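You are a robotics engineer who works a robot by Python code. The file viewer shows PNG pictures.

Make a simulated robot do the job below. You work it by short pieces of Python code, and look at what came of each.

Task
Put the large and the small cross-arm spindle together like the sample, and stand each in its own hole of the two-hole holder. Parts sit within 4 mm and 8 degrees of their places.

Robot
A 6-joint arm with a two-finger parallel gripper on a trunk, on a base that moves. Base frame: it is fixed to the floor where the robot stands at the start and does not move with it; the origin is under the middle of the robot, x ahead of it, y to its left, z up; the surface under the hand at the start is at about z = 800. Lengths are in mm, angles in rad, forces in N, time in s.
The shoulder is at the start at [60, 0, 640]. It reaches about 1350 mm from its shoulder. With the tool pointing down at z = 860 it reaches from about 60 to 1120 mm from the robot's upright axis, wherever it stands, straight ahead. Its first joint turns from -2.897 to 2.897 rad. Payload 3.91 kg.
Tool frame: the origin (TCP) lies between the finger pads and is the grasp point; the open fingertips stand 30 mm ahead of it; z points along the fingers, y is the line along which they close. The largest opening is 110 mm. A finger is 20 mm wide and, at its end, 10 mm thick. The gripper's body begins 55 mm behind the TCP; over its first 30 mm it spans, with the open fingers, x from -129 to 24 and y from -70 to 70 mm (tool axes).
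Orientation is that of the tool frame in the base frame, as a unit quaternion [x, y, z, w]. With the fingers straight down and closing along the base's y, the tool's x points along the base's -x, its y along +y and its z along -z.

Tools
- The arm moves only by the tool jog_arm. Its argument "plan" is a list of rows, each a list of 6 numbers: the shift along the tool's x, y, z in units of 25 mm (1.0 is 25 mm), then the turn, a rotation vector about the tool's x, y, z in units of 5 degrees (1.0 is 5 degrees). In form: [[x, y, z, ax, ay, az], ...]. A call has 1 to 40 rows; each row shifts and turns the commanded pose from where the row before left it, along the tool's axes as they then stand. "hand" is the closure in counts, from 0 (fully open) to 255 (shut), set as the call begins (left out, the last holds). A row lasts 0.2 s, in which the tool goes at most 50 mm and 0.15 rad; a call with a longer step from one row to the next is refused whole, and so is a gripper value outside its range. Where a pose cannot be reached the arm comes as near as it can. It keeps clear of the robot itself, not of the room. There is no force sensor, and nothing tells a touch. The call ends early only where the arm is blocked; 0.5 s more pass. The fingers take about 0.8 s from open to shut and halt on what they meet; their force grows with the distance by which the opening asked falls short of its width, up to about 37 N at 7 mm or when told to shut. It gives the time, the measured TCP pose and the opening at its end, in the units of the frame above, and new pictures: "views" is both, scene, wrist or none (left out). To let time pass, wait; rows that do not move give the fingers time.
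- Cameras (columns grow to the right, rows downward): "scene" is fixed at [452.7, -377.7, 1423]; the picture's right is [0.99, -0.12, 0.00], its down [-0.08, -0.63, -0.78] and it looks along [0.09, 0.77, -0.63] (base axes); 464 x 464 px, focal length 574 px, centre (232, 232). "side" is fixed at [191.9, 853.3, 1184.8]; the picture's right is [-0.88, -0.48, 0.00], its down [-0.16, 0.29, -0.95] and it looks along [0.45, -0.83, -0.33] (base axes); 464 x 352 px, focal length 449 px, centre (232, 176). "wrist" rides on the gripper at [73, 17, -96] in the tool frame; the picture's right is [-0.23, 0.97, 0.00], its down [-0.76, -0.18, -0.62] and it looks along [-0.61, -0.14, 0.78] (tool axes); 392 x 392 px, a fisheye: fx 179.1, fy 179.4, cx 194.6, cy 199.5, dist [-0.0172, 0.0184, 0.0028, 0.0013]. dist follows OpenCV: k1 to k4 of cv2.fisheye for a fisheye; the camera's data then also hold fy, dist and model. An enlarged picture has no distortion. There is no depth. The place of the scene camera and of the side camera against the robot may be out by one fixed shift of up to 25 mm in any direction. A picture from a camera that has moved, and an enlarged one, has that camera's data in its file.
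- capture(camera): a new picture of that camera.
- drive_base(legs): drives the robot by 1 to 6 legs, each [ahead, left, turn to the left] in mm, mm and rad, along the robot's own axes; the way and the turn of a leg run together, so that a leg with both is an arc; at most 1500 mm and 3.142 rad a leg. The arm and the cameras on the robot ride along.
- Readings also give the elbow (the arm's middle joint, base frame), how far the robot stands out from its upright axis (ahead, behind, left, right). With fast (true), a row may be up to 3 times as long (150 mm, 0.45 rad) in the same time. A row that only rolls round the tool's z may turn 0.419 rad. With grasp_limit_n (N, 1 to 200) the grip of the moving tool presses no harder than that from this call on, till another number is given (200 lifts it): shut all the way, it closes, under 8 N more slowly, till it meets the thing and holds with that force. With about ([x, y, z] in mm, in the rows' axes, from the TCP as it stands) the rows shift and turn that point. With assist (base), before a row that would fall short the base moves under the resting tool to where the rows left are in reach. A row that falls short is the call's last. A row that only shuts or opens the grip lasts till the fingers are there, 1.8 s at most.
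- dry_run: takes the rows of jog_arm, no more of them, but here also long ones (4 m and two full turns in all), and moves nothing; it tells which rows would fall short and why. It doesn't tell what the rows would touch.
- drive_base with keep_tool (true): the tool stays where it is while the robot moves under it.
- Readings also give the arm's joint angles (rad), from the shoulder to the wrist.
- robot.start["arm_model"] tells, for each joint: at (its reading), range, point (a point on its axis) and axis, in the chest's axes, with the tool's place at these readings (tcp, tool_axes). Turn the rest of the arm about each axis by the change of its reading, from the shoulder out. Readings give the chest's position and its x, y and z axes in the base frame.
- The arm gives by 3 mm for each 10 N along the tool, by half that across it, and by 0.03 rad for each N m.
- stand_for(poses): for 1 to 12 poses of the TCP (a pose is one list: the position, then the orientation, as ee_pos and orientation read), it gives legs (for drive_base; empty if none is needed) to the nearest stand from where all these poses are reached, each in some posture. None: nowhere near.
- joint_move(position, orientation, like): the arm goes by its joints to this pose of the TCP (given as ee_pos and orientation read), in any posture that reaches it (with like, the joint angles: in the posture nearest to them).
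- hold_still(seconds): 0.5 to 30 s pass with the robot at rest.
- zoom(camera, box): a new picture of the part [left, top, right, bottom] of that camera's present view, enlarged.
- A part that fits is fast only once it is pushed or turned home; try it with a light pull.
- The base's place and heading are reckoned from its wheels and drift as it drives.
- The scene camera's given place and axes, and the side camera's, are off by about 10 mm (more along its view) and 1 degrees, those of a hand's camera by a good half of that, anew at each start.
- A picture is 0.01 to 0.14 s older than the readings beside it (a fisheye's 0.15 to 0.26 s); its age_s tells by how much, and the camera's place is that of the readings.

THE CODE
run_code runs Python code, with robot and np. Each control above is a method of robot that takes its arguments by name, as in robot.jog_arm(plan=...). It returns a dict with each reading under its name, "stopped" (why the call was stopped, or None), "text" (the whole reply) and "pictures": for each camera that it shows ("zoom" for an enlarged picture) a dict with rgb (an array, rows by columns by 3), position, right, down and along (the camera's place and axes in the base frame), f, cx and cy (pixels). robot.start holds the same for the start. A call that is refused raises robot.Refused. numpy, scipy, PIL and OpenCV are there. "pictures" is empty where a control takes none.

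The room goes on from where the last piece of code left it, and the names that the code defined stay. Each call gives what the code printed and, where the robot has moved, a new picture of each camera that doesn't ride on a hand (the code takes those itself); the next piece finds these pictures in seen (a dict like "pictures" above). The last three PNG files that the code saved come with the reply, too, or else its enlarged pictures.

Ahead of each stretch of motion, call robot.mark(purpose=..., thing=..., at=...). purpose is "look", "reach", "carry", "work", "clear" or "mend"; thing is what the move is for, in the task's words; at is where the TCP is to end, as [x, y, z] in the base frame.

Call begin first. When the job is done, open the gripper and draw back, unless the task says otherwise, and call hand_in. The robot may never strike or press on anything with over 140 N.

Request:
begin()

```text
The code runs in /workdir/runs/start0.
time_s: 0.0
ee_pos: [468.7, 453.8, 1144.8]
orientation: [0.0, 1.0, -0.001, -0.001]
width: 109.9
joint angles: [-0.836, 0.042, 0.0, 1.389, 0.0, 1.709, 0.836]
elbow: [105.3, 52.7, 1231.7]
robot x, y, heading: [-6.2, 1.2, 0.003]
stands out: [600.0, 305.0, 522.0, 305.0]
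chest position: [62.0, 0.3, 640.4]
chest axes: [[1.0, 0.0, -0.0025], [0.0, 1.0, -0.0017], [0.0025, 0.0017, 1.0]]
at 0 s; pictures: scene, side
```

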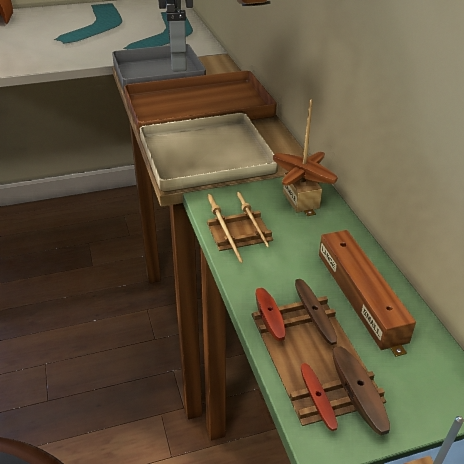

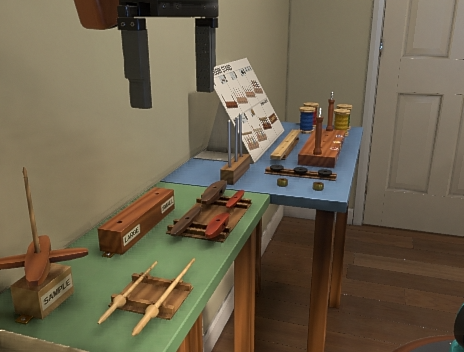

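```python
print(robot.start.keys())
for k,v in robot.start.items():
    if k not in('pictures','text'): print(k,v)
from PIL import Image
def save(p,name): Image.fromarray(p['rgb']).save(name)
for c,p in robot.start['pictures'].items():
    print(c,{k:v for k,v in p.items() if k!='rgb'})
r=robot.zoom(camera='scene',box=[255,90,365,230]); save(r['pictures']['zoom'],'a.png'); print({k:v for k,v in r['pictures']['zoom'].items() if k!='rgb'},r['pictures']['zoom']['rgb'].shape)
r=robot.zoom(camera='scene',box=[240,265,410,440]); save(r['pictures']['zoom'],'b.png')
r=robot.zoom(camera='scene',box=[190,180,290,280]); save(r['pictures']['zoom'],'c.png')
```

```text
dict_keys(['stopped', 'text', 'time_s', 'ee_pos', 'orientation', 'width', 'joint angles', 'elbow', 'robot x, y, heading', 'stands out', 'chest position', 'chest axes', 'pictures', 'arm_model'])
stopped None
time_s 0.0
ee_pos [468.7, 453.8, 1144.8]
orientation [0.0, 1.0, -0.001, -0.001]
width 109.9
joint angles [-0.836, 0.042, 0.0, 1.389, 0.0, 1.709, 0.836]
elbow [105.3, 52.7, 1231.7]
robot x, y, heading [-6.2, 1.2, 0.003]
stands out [600.0, 305.0, 522.0, 305.0]
chest position [62.0, 0.3, 640.4]
chest axes [[1.0, 0.0, -0.0025], [0.0, 1.0, -0.0017], [0.0025, 0.0017, 1.0]]
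arm_model {'at': [-0.83619, 0.04154, 0.0, 1.38998, -0.0007, 1.7085, 0.83601], 'range': [[-2.86234, 2.86234], [-1.46608, 2.05949], [0.0, 0.0], [0.03491, 2.56563], [-2.86234, 2.86234], [-2.00713, 2.00713], [-3.00197, 3.00197]], 'point': [[-1.2, -0.8, -149.3], [-1.6, -1.1, 0.7], [3.0, 4.1, 178.4], [44.5, 50.5, 591.2], [156.2, 174.3, 661.8], [403.1, 447.7, 714.5], [403.4, 447.9, 644.5]], 'axis': [[0.0025, 0.0017, -1.0], [-0.7421, 0.6703, -0.0007], [0.0, 0.0, 0.0], [-0.7421, 0.6703, -0.0007], [0.6635, 0.7347, 0.1415], [-0.742, 0.6704, -0.0014], [0.0039, 0.0023, -1.0]], 'slides': [False, False, False, False, False, False, False], 'tcp': [403.9, 448.2, 509.5], 'tool_axes': [[-1.0, -0.0001, -0.0039], [-0.0001, 1.0, 0.0023], [0.0039, 0.0023, -1.0]]}
scene {'position': array([ 452.7, -377.7, 1423. ]), 'right': array([ 0.9929, -0.1191,  0.    ]), 'down': array([-0.0752, -0.627 , -0.7754]), 'along': array([ 0.0923,  0.7699, -0.6315]), 'f': 574.1, 'cx': 232.0, 'cy': 232.0, 'age_s': 0.036}
wrist {'position': array([ 395.7,  468.6, 1241. ]), 'right': array([ 0.2278,  0.9738, -0.0013]), 'down': array([ 0.7618, -0.1773,  0.623 ]), 'along': array([ 0.6065, -0.143 , -0.7822]), 'f': 179.1, 'cx': 194.6, 'cy': 199.5, 'fy': 179.4, 'dist': array([-0.0172,  0.0184,  0.0028,  0.0013]), 'model': 'fisheye', 'age_s': 0.257}
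side {'position': array([ 191.9,  853.3, 1184.8]), 'right': array([-0.8789, -0.477 ,  0.    ]), 'down': array([-0.1558,  0.2872, -0.9451]), 'along': array([ 0.4508, -0.8307, -0.3267]), 'f': 449.4, 'cx': 232.0, 'cy': 176.0, 'age_s': 0.041}
{'position': array([ 452.7, -377.7, 1423. ]), 'right': array([ 0.9929, -0.1191,  0.    ]), 'down': array([-0.0752, -0.627 , -0.7754]), 'along': array([ 0.0923,  0.7699, -0.6315]), 'f': 1902.6, 'cx': -26.5, 'cy': 470.6, 'age_s': 0.036} (464, 464, 3)
at 0 s; pictures: a.png, b.png, c.png
```

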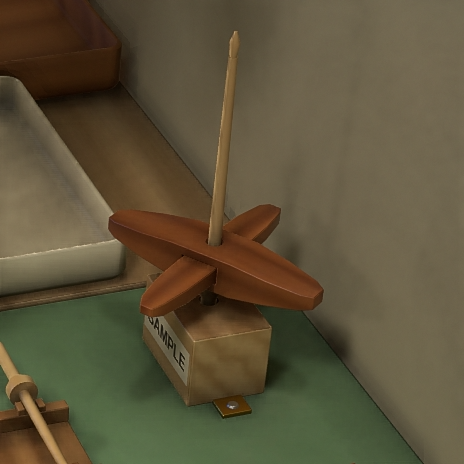

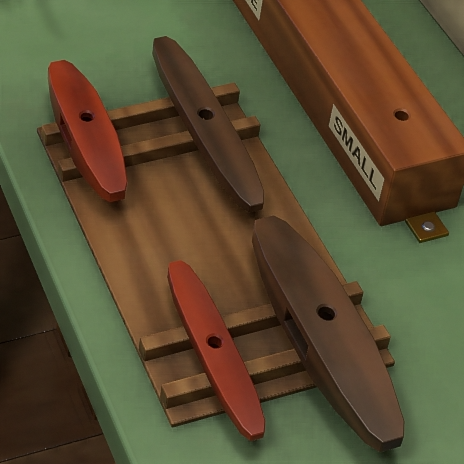

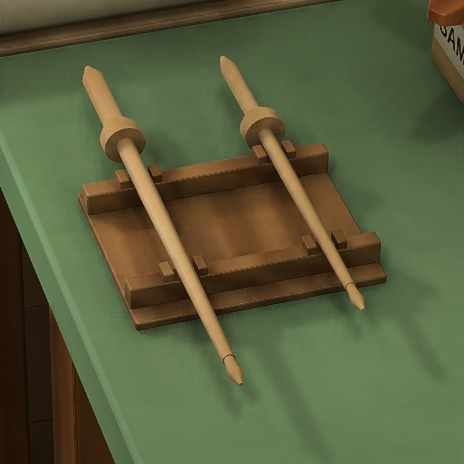

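```python
r=robot.zoom(camera='side',box=[0,160,110,330]); save(r['pictures']['zoom'],'a.png')
r=robot.zoom(camera='side',box=[85,170,265,260]); save(r['pictures']['zoom'],'b.png')
r=robot.capture(camera='wrist'); save(r['pictures']['wrist'],'c.png')
```

```text
at 0 s; pictures: a.png, b.png, c.png
```

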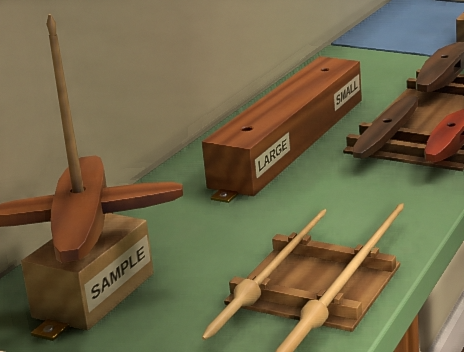

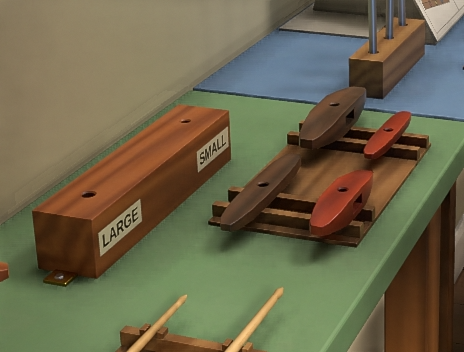

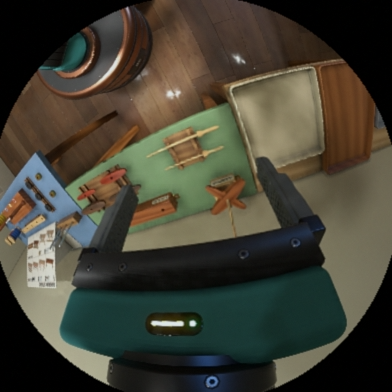

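```python
Z={}
def zm(cam,box,name=None,key=None):
    r=robot.zoom(camera=cam,box=box); p=r['pictures']['zoom']
    if name: save(p,name)
    if key: Z[key]=p
    return p
zm('scene',[268,140,345,217],'a.png','sc_sample')
zm('side',[0,225,96,297],'b.png','sd_sample')
zm('side',[160,175,256,247],'c.png','sd_arms')
```

```text
at 0 s; pictures: a.png, b.png, c.png
```

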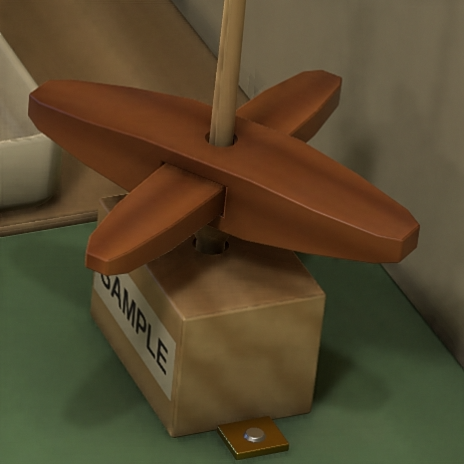

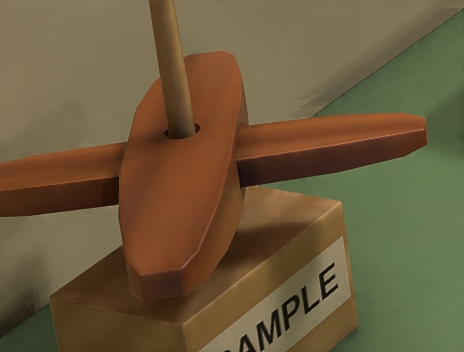

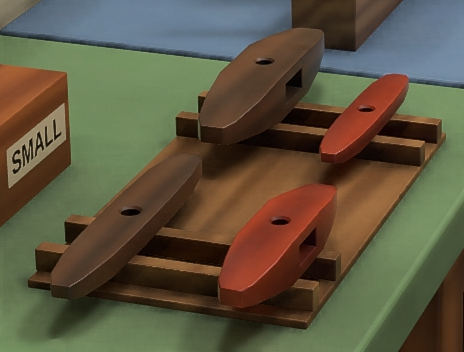

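```python
zm('scene',[250,272,345,352],'a.png','sc_arms1')
zm('scene',[295,340,395,440],'b.png','sc_arms2')
p=zm('wrist',[70,115,260,240],'c.png','wr0'); print({k:v for k,v in p.items() if k!='rgb'},p['rgb'].shape)
```

```text
{'position': array([ 395.7,  468.6, 1241. ]), 'right': array([ 0.2278,  0.9738, -0.0013]), 'down': array([ 0.7618, -0.1773,  0.623 ]), 'along': array([ 0.6065, -0.143 , -0.7822]), 'f': 291.6, 'cx': 270.0, 'cy': 246.7, 'age_s': 0.257} (392, 392, 3)
at 0 s; pictures: a.png, b.png, c.png
```

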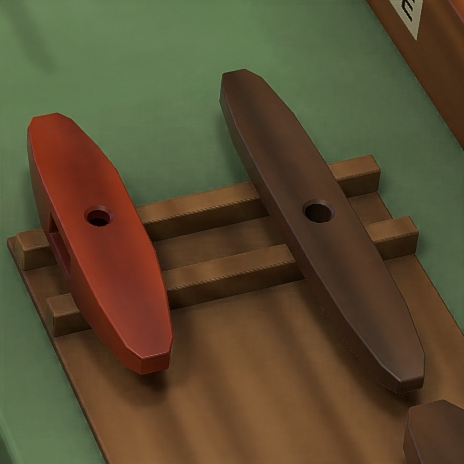

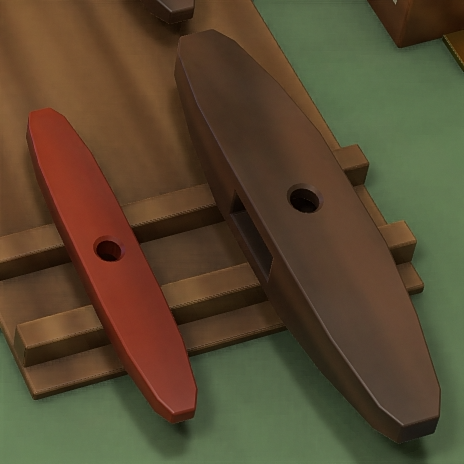

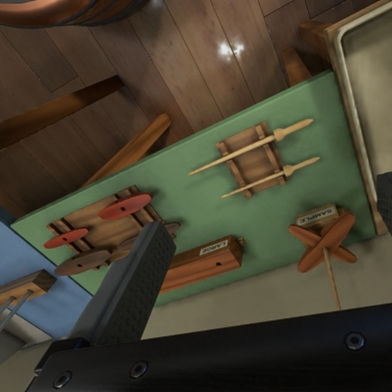

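```python
np.set_printoptions(precision=2,suppress=True,linewidth=150)
def ray(p,u,v):
    d=p['along']+p['right']*(u-p['cx'])/p['f']+p['down']*(v-p['cy'])/p['f']
    return np.array(p['position'],float),d/np.linalg.norm(d)
def proj(p,X):
    X=np.asarray(X,float)-p['position']
    z=X@p['along']
    return np.stack([p['cx']+p['f']*(X@p['right'])/z,p['cy']+p['f']*(X@p['down'])/z],-1)
def tri(*obs):
    A=np.zeros((3,3));b=np.zeros(3);R=[]
    for p,u,v in obs:
        o,d=ray(p,u,v);M=np.eye(3)-np.outer(d,d);A+=M;b+=M@o;R.append((o,M))
    X=np.linalg.solve(A,b)
    return X,[round(float(np.linalg.norm(M@(X-o))),1) for o,M in R]
def onz(p,u,v,z):
    o,d=ray(p,u,v);return o+d*(z-o[2])/d[2]
print('red thick',tri((Z['sc_arms1'],98,216),(Z['sd_arms'],281,220)))
print('brown thin',tri((Z['sc_arms1'],318,211),(Z['sd_arms'],130,211)))
print('red thin',tri((Z['sc_arms2'],108,249),(Z['sd_arms'],366,108)))
print('brown thick',tri((Z['sc_arms2'],304,198),(Z['sd_arms'],265,61)))
zm('scene',[305,222,425,362],'a.png','sc_hold')
zm('side',[90,180,186,262],'b.png','sd_hold')
zm('side',[92,250,204,340],'c.png','sd_shaft')
zm('scene',[195,185,280,270],None,'sc_shaft')
```

```text
red thick (array([580.14, 179.66, 824.11]), [7.2, 7.2])
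brown thin (array([648.05, 184.21, 814.14]), [8.0, 8.0])
red thin (array([617.5 ,  38.18, 814.76]), [7.3, 7.3])
brown thick (array([670.21,  39.25, 828.01]), [7.4, 7.4])
at 0 s; pictures: a.png, b.png, c.png
```

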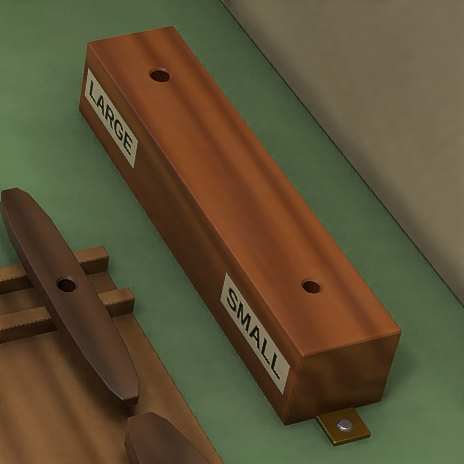

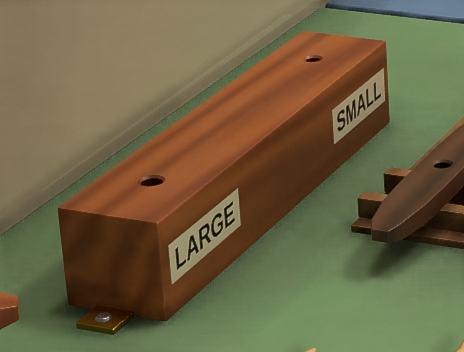

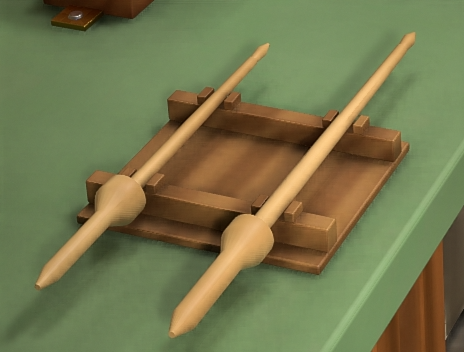

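```python
zm('side',[60,0,230,120],'a.png','sd_grip0')
zm('scene',[140,0,280,90],'b.png','sc_grip0')
zm('wrist',[60,140,340,300],'c.png','wr_grip0')
```

```text
at 0 s; pictures: a.png, b.png, c.png
```

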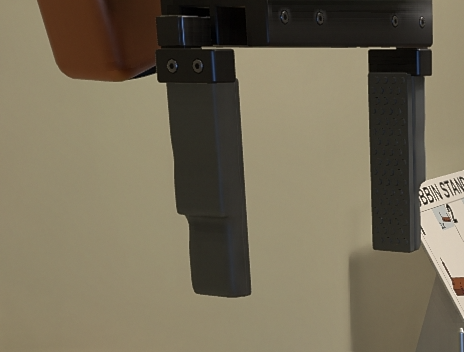

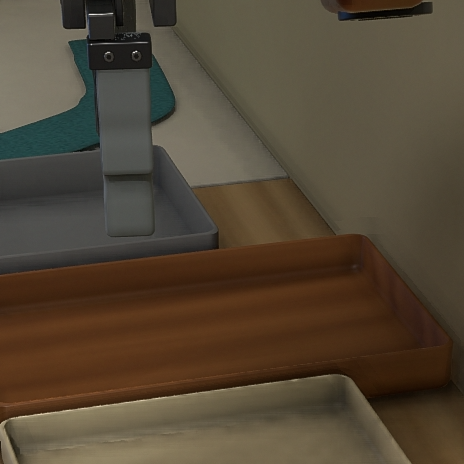

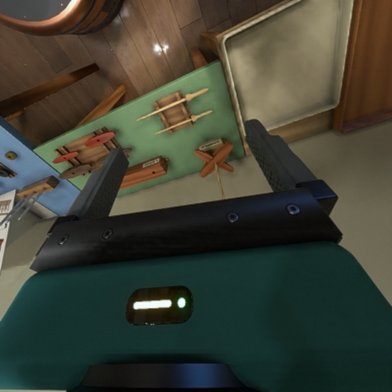

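```python
import cv2
from PIL import ImageDraw
def view(p,name,s=2,pts=None,lines=None,crop=None,grid=50,gain=1.0,gamma=1.0):
    a=p['rgb'].astype(float)/255
    a=np.clip((a**gamma)*gain,0,1); a=(a*255).astype(np.uint8)
    x0=y0=0
    if crop: x0,y0,x1,y1=crop; a=a[y0:y1,x0:x1]
    a=cv2.resize(a,None,fx=s,fy=s,interpolation=cv2.INTER_CUBIC)
    im=Image.fromarray(a); d=ImageDraw.Draw(im)
    W,H=im.size
    f=lambda u,v:((u-x0)*s,(v-y0)*s)
    if grid:
        for g in range(0,1000,grid):
            u,v=f(g,g)
            if 0<=u<W: d.line([(u,0),(u,8)],fill=(255,255,0)); d.text((u+2,8),str(g),fill=(255,255,0))
            if 0<=v<H: d.line([(0,v),(8,v)],fill=(255,255,0)); d.text((10,v-4),str(g),fill=(255,255,0))
    if lines is not None:
        for L in lines:
            d.line([f(*q) for q in L],fill=(0,255,255))
    if pts is not None:
        for q in pts:
            u,v=f(*q); d.line([(u-4,v),(u+4,v)],fill=(0,255,255)); d.line([(u,v-4),(u,v+4)],fill=(0,255,255))
    im.save(name)
from scipy.spatial.transform import Rotation as Rot
S0=robot.start
P0=np.array(S0['ee_pos']);R0=Rot.from_quat(S0['orientation']).as_matrix()
def fingerpts(P,R,w):
    return np.array([P+R@np.array([x,s*(w/2+t),30]) for s in(1,-1) for x in(10,-10) for t in (0,10)])
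fp=fingerpts(P0,R0,109.9)
p=zm('wrist',[235,140,305,210],None,'wr_f1'); view(p,'a.png',pts=proj(p,fp),gamma=0.6)
p=zm('wrist',[90,170,160,240],None,'wr_f2'); view(p,'b.png',pts=proj(p,fp),gamma=0.6)
p=zm('side',[115,45,225,125],None,'sd_f'); view(p,'c.png',pts=proj(p,fp),gamma=0.6)
```

```text
at 0 s; pictures: a.png, b.png, c.png
```

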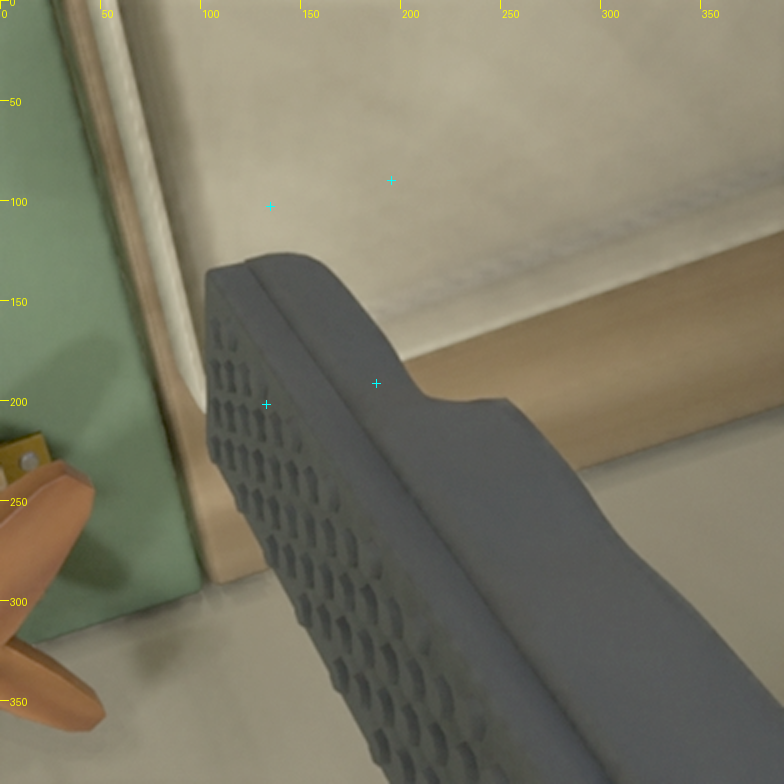

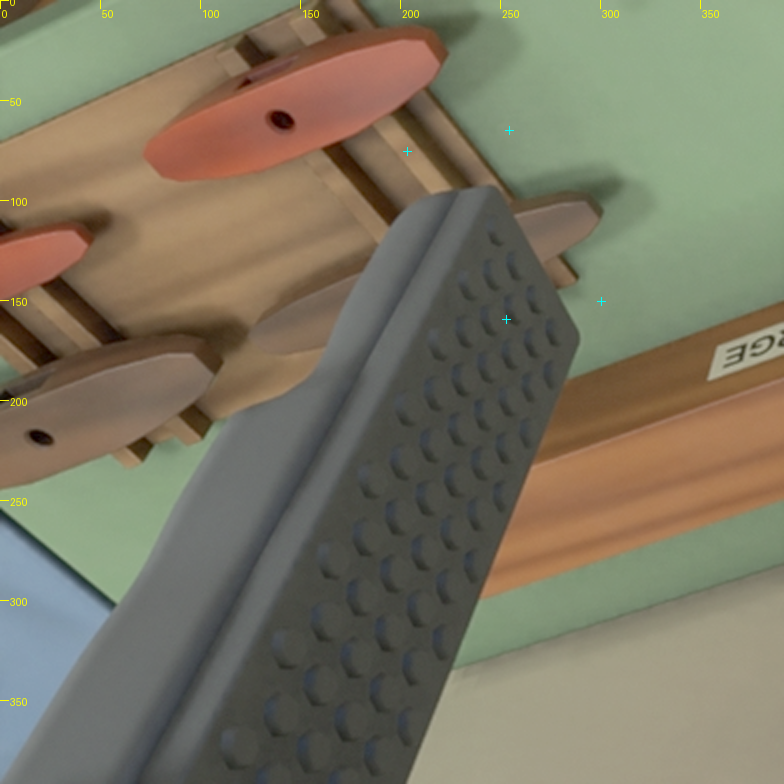

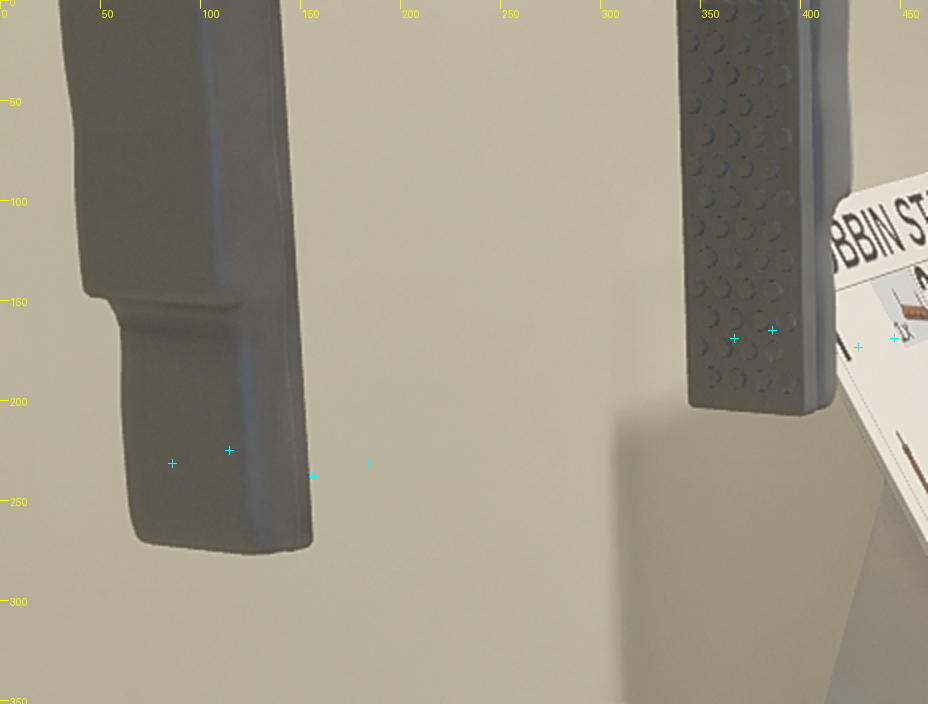

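```python
p=zm('wrist',[143,115,225,185],None,'w0_shaft'); view(p,'a.png',gamma=0.8)
p=zm('wrist',[195,165,260,240],None,'w0_sample'); view(p,'b.png',gamma=0.8)
p=zm('wrist',[70,155,185,230],None,'w0_arms'); view(p,'c.png',gamma=0.8)
```

```text
at 0 s; pictures: a.png, b.png, c.png
```

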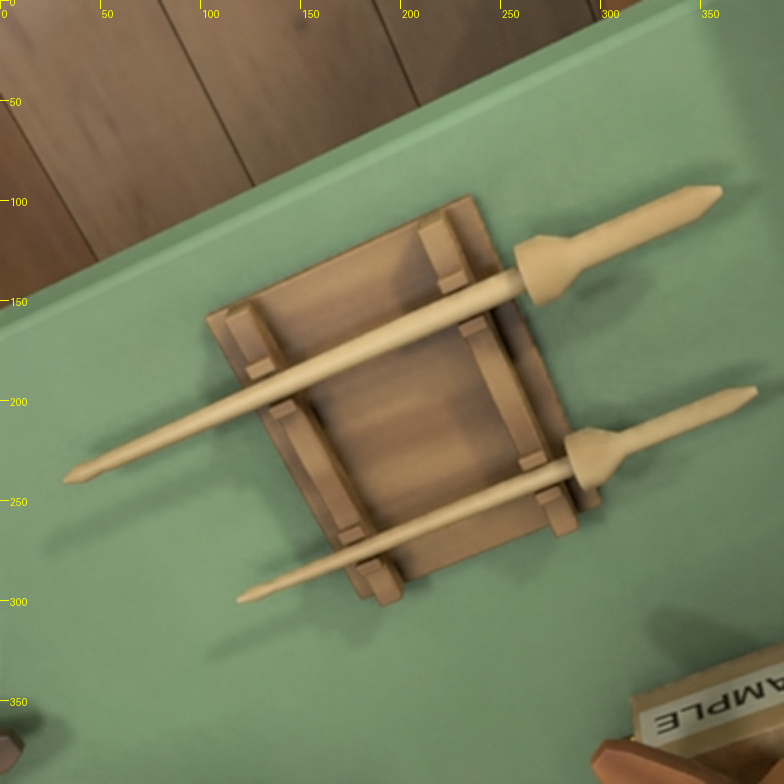

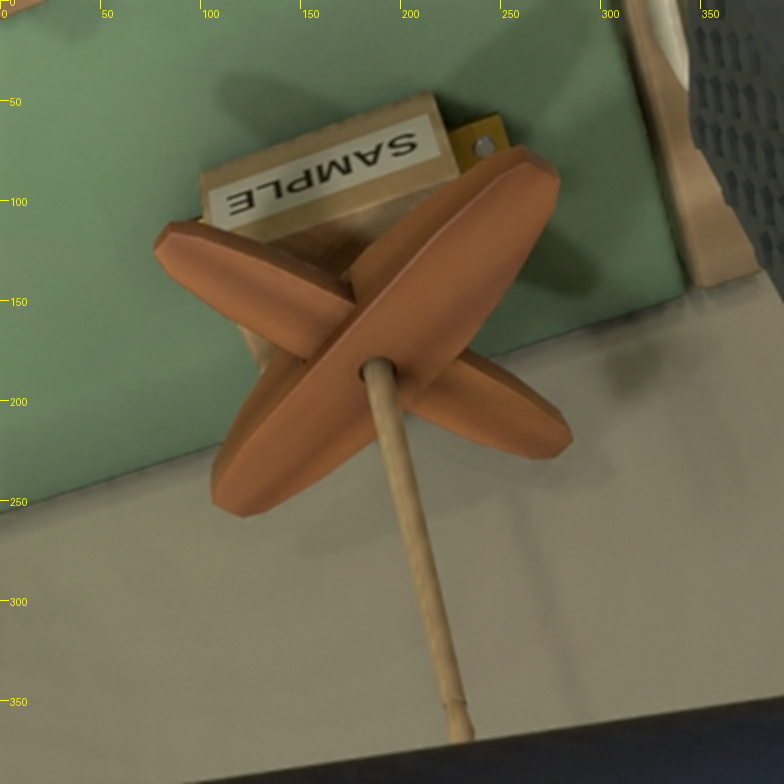

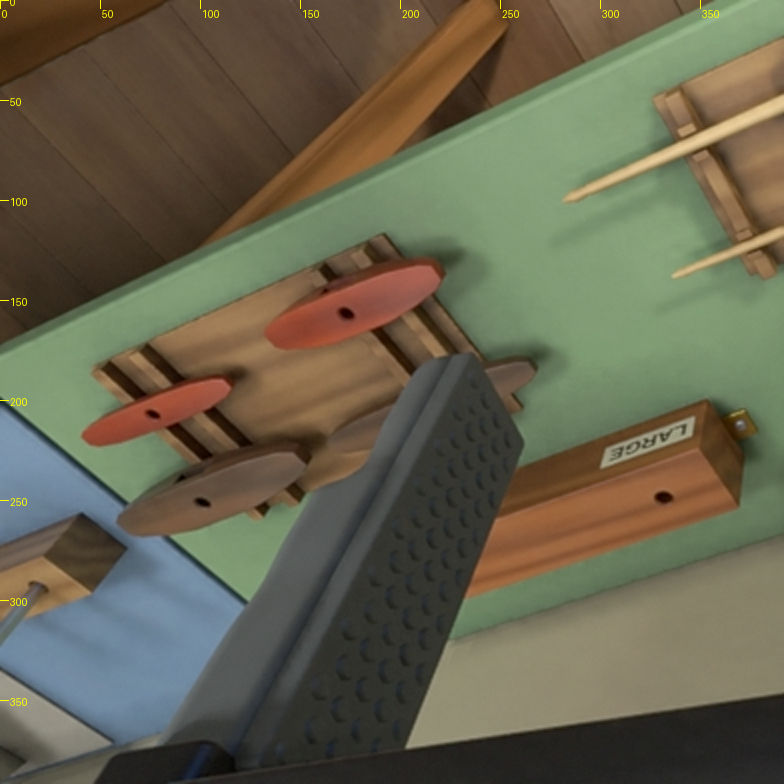

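```python
view(Z['sc_shaft'],'a.png',gamma=0.7)
p=zm('scene',[262,92,372,222],None,'sc_sample2'); view(p,'b.png',gamma=0.7)
view(Z['sc_hold'],'c.png',gamma=0.7)
```

```text
at 0 s; pictures: a.png, b.png, c.png
```

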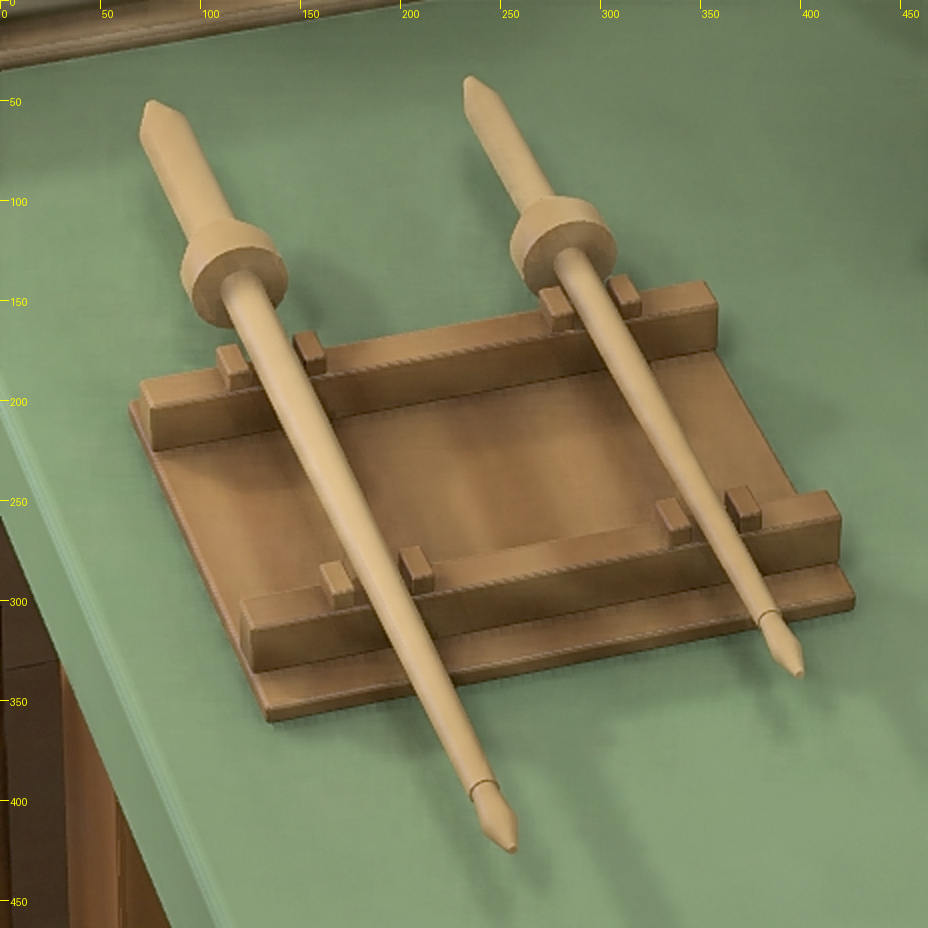

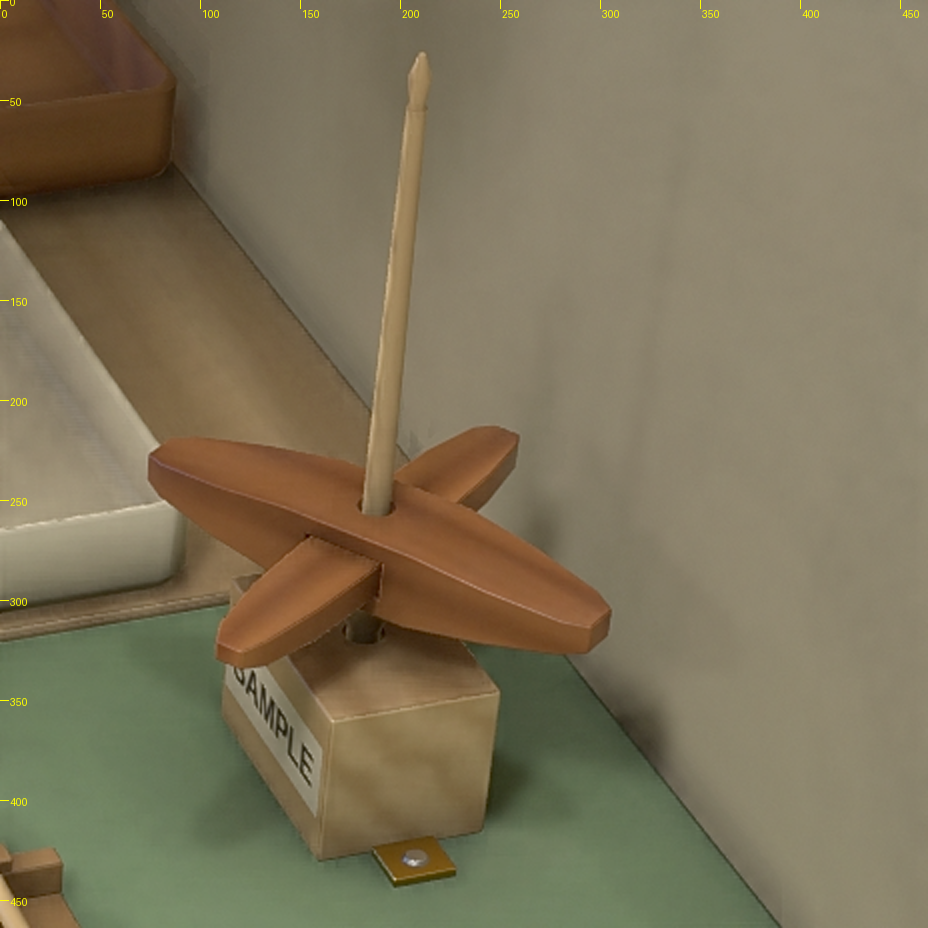

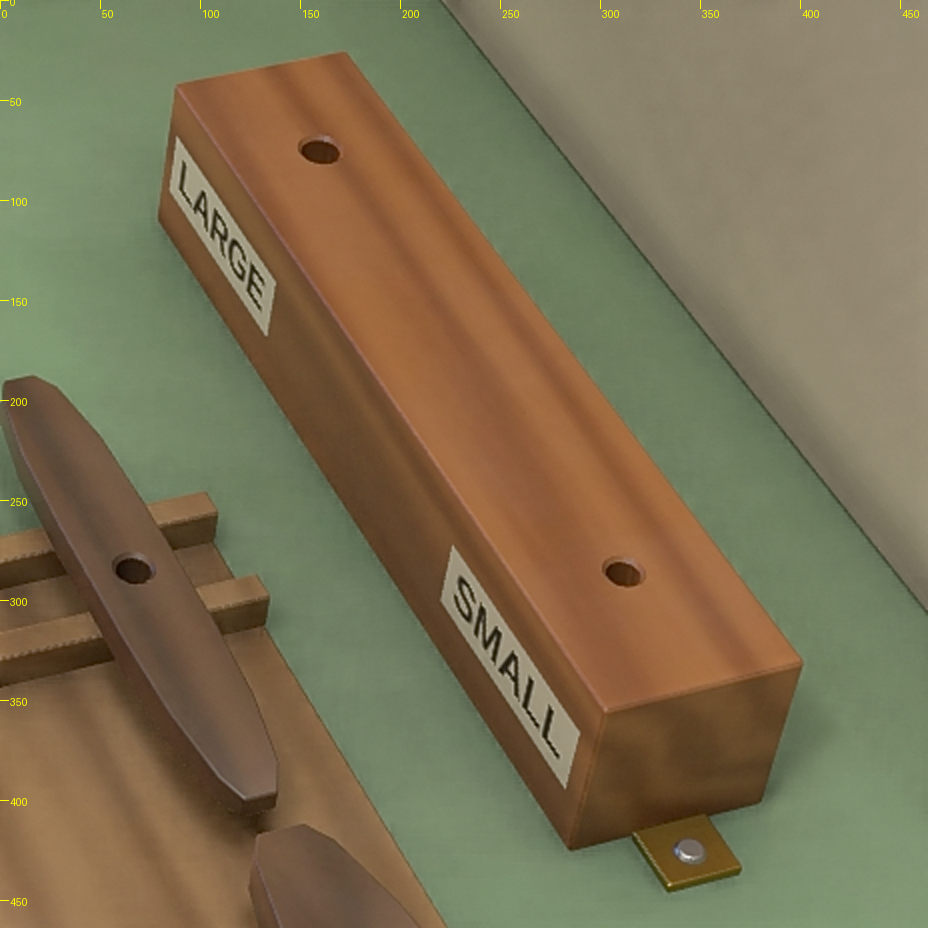

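```python
view(Z['sd_shaft'],'a.png',gamma=0.7)
p=zm('side',[0,160,110,330],None,'sd_sample2'); view(p,'b.png',gamma=0.7)
view(Z['sd_hold'],'c.png',gamma=0.7)
```

```text
at 0 s; pictures: a.png, b.png, c.png
```

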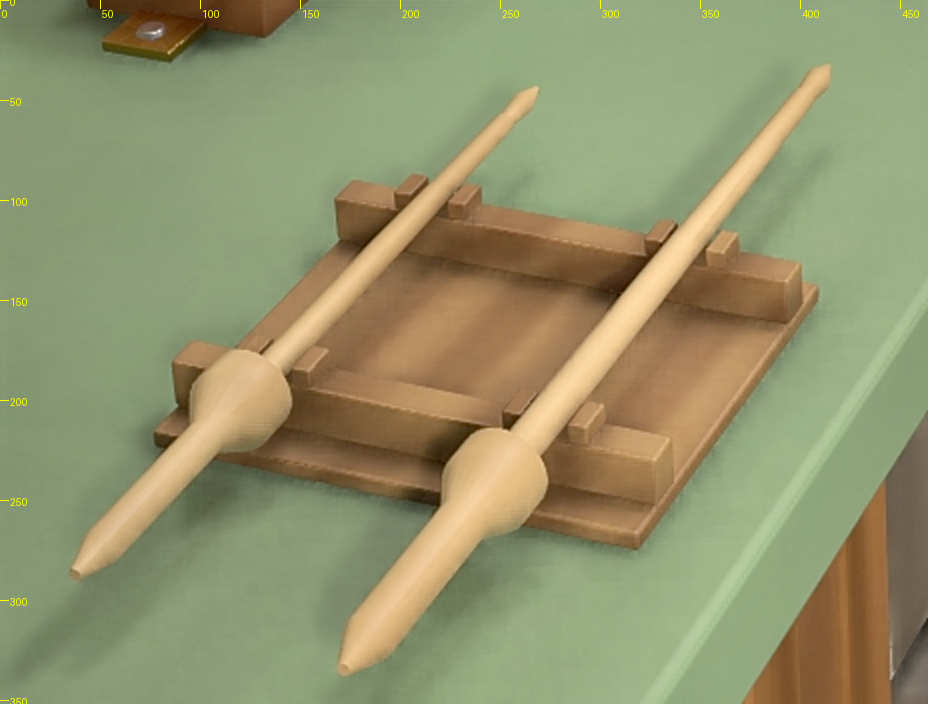

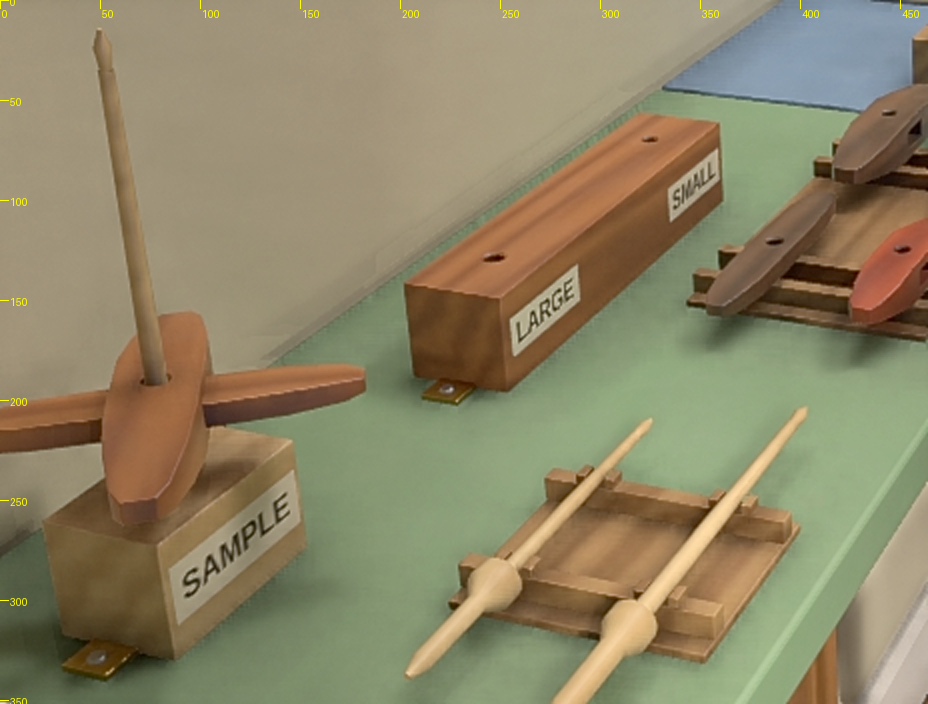

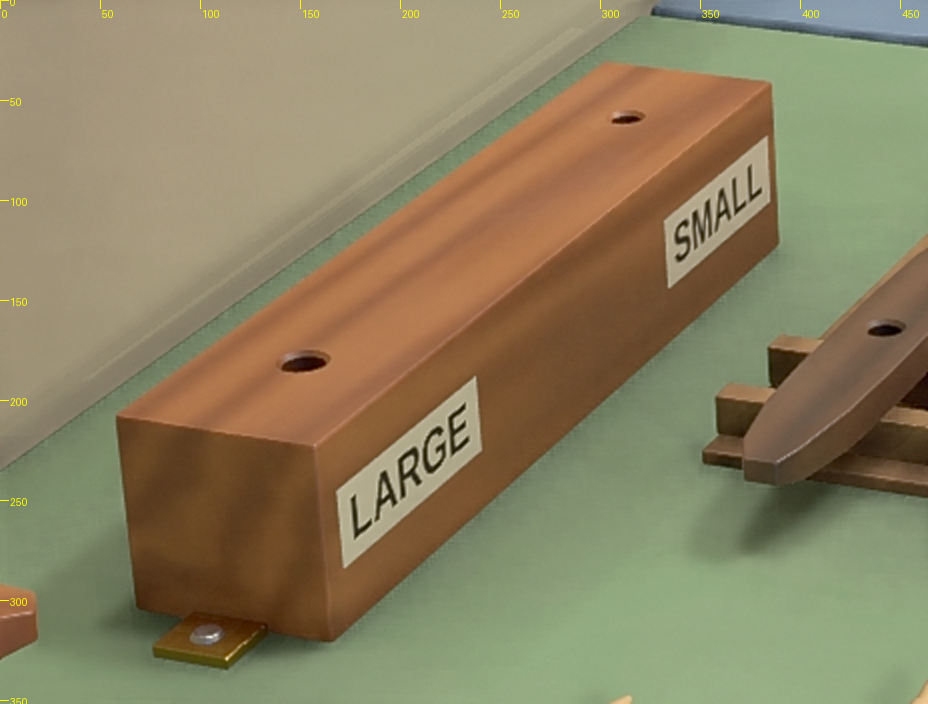

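```python
view(Z['sc_arms1'],'a.png',gamma=0.6)
view(Z['sc_arms2'],'b.png',gamma=0.6)
view(Z['sd_arms'],'c.png',gamma=0.6)
```

```text
at 0 s; pictures: a.png, b.png, c.png
```

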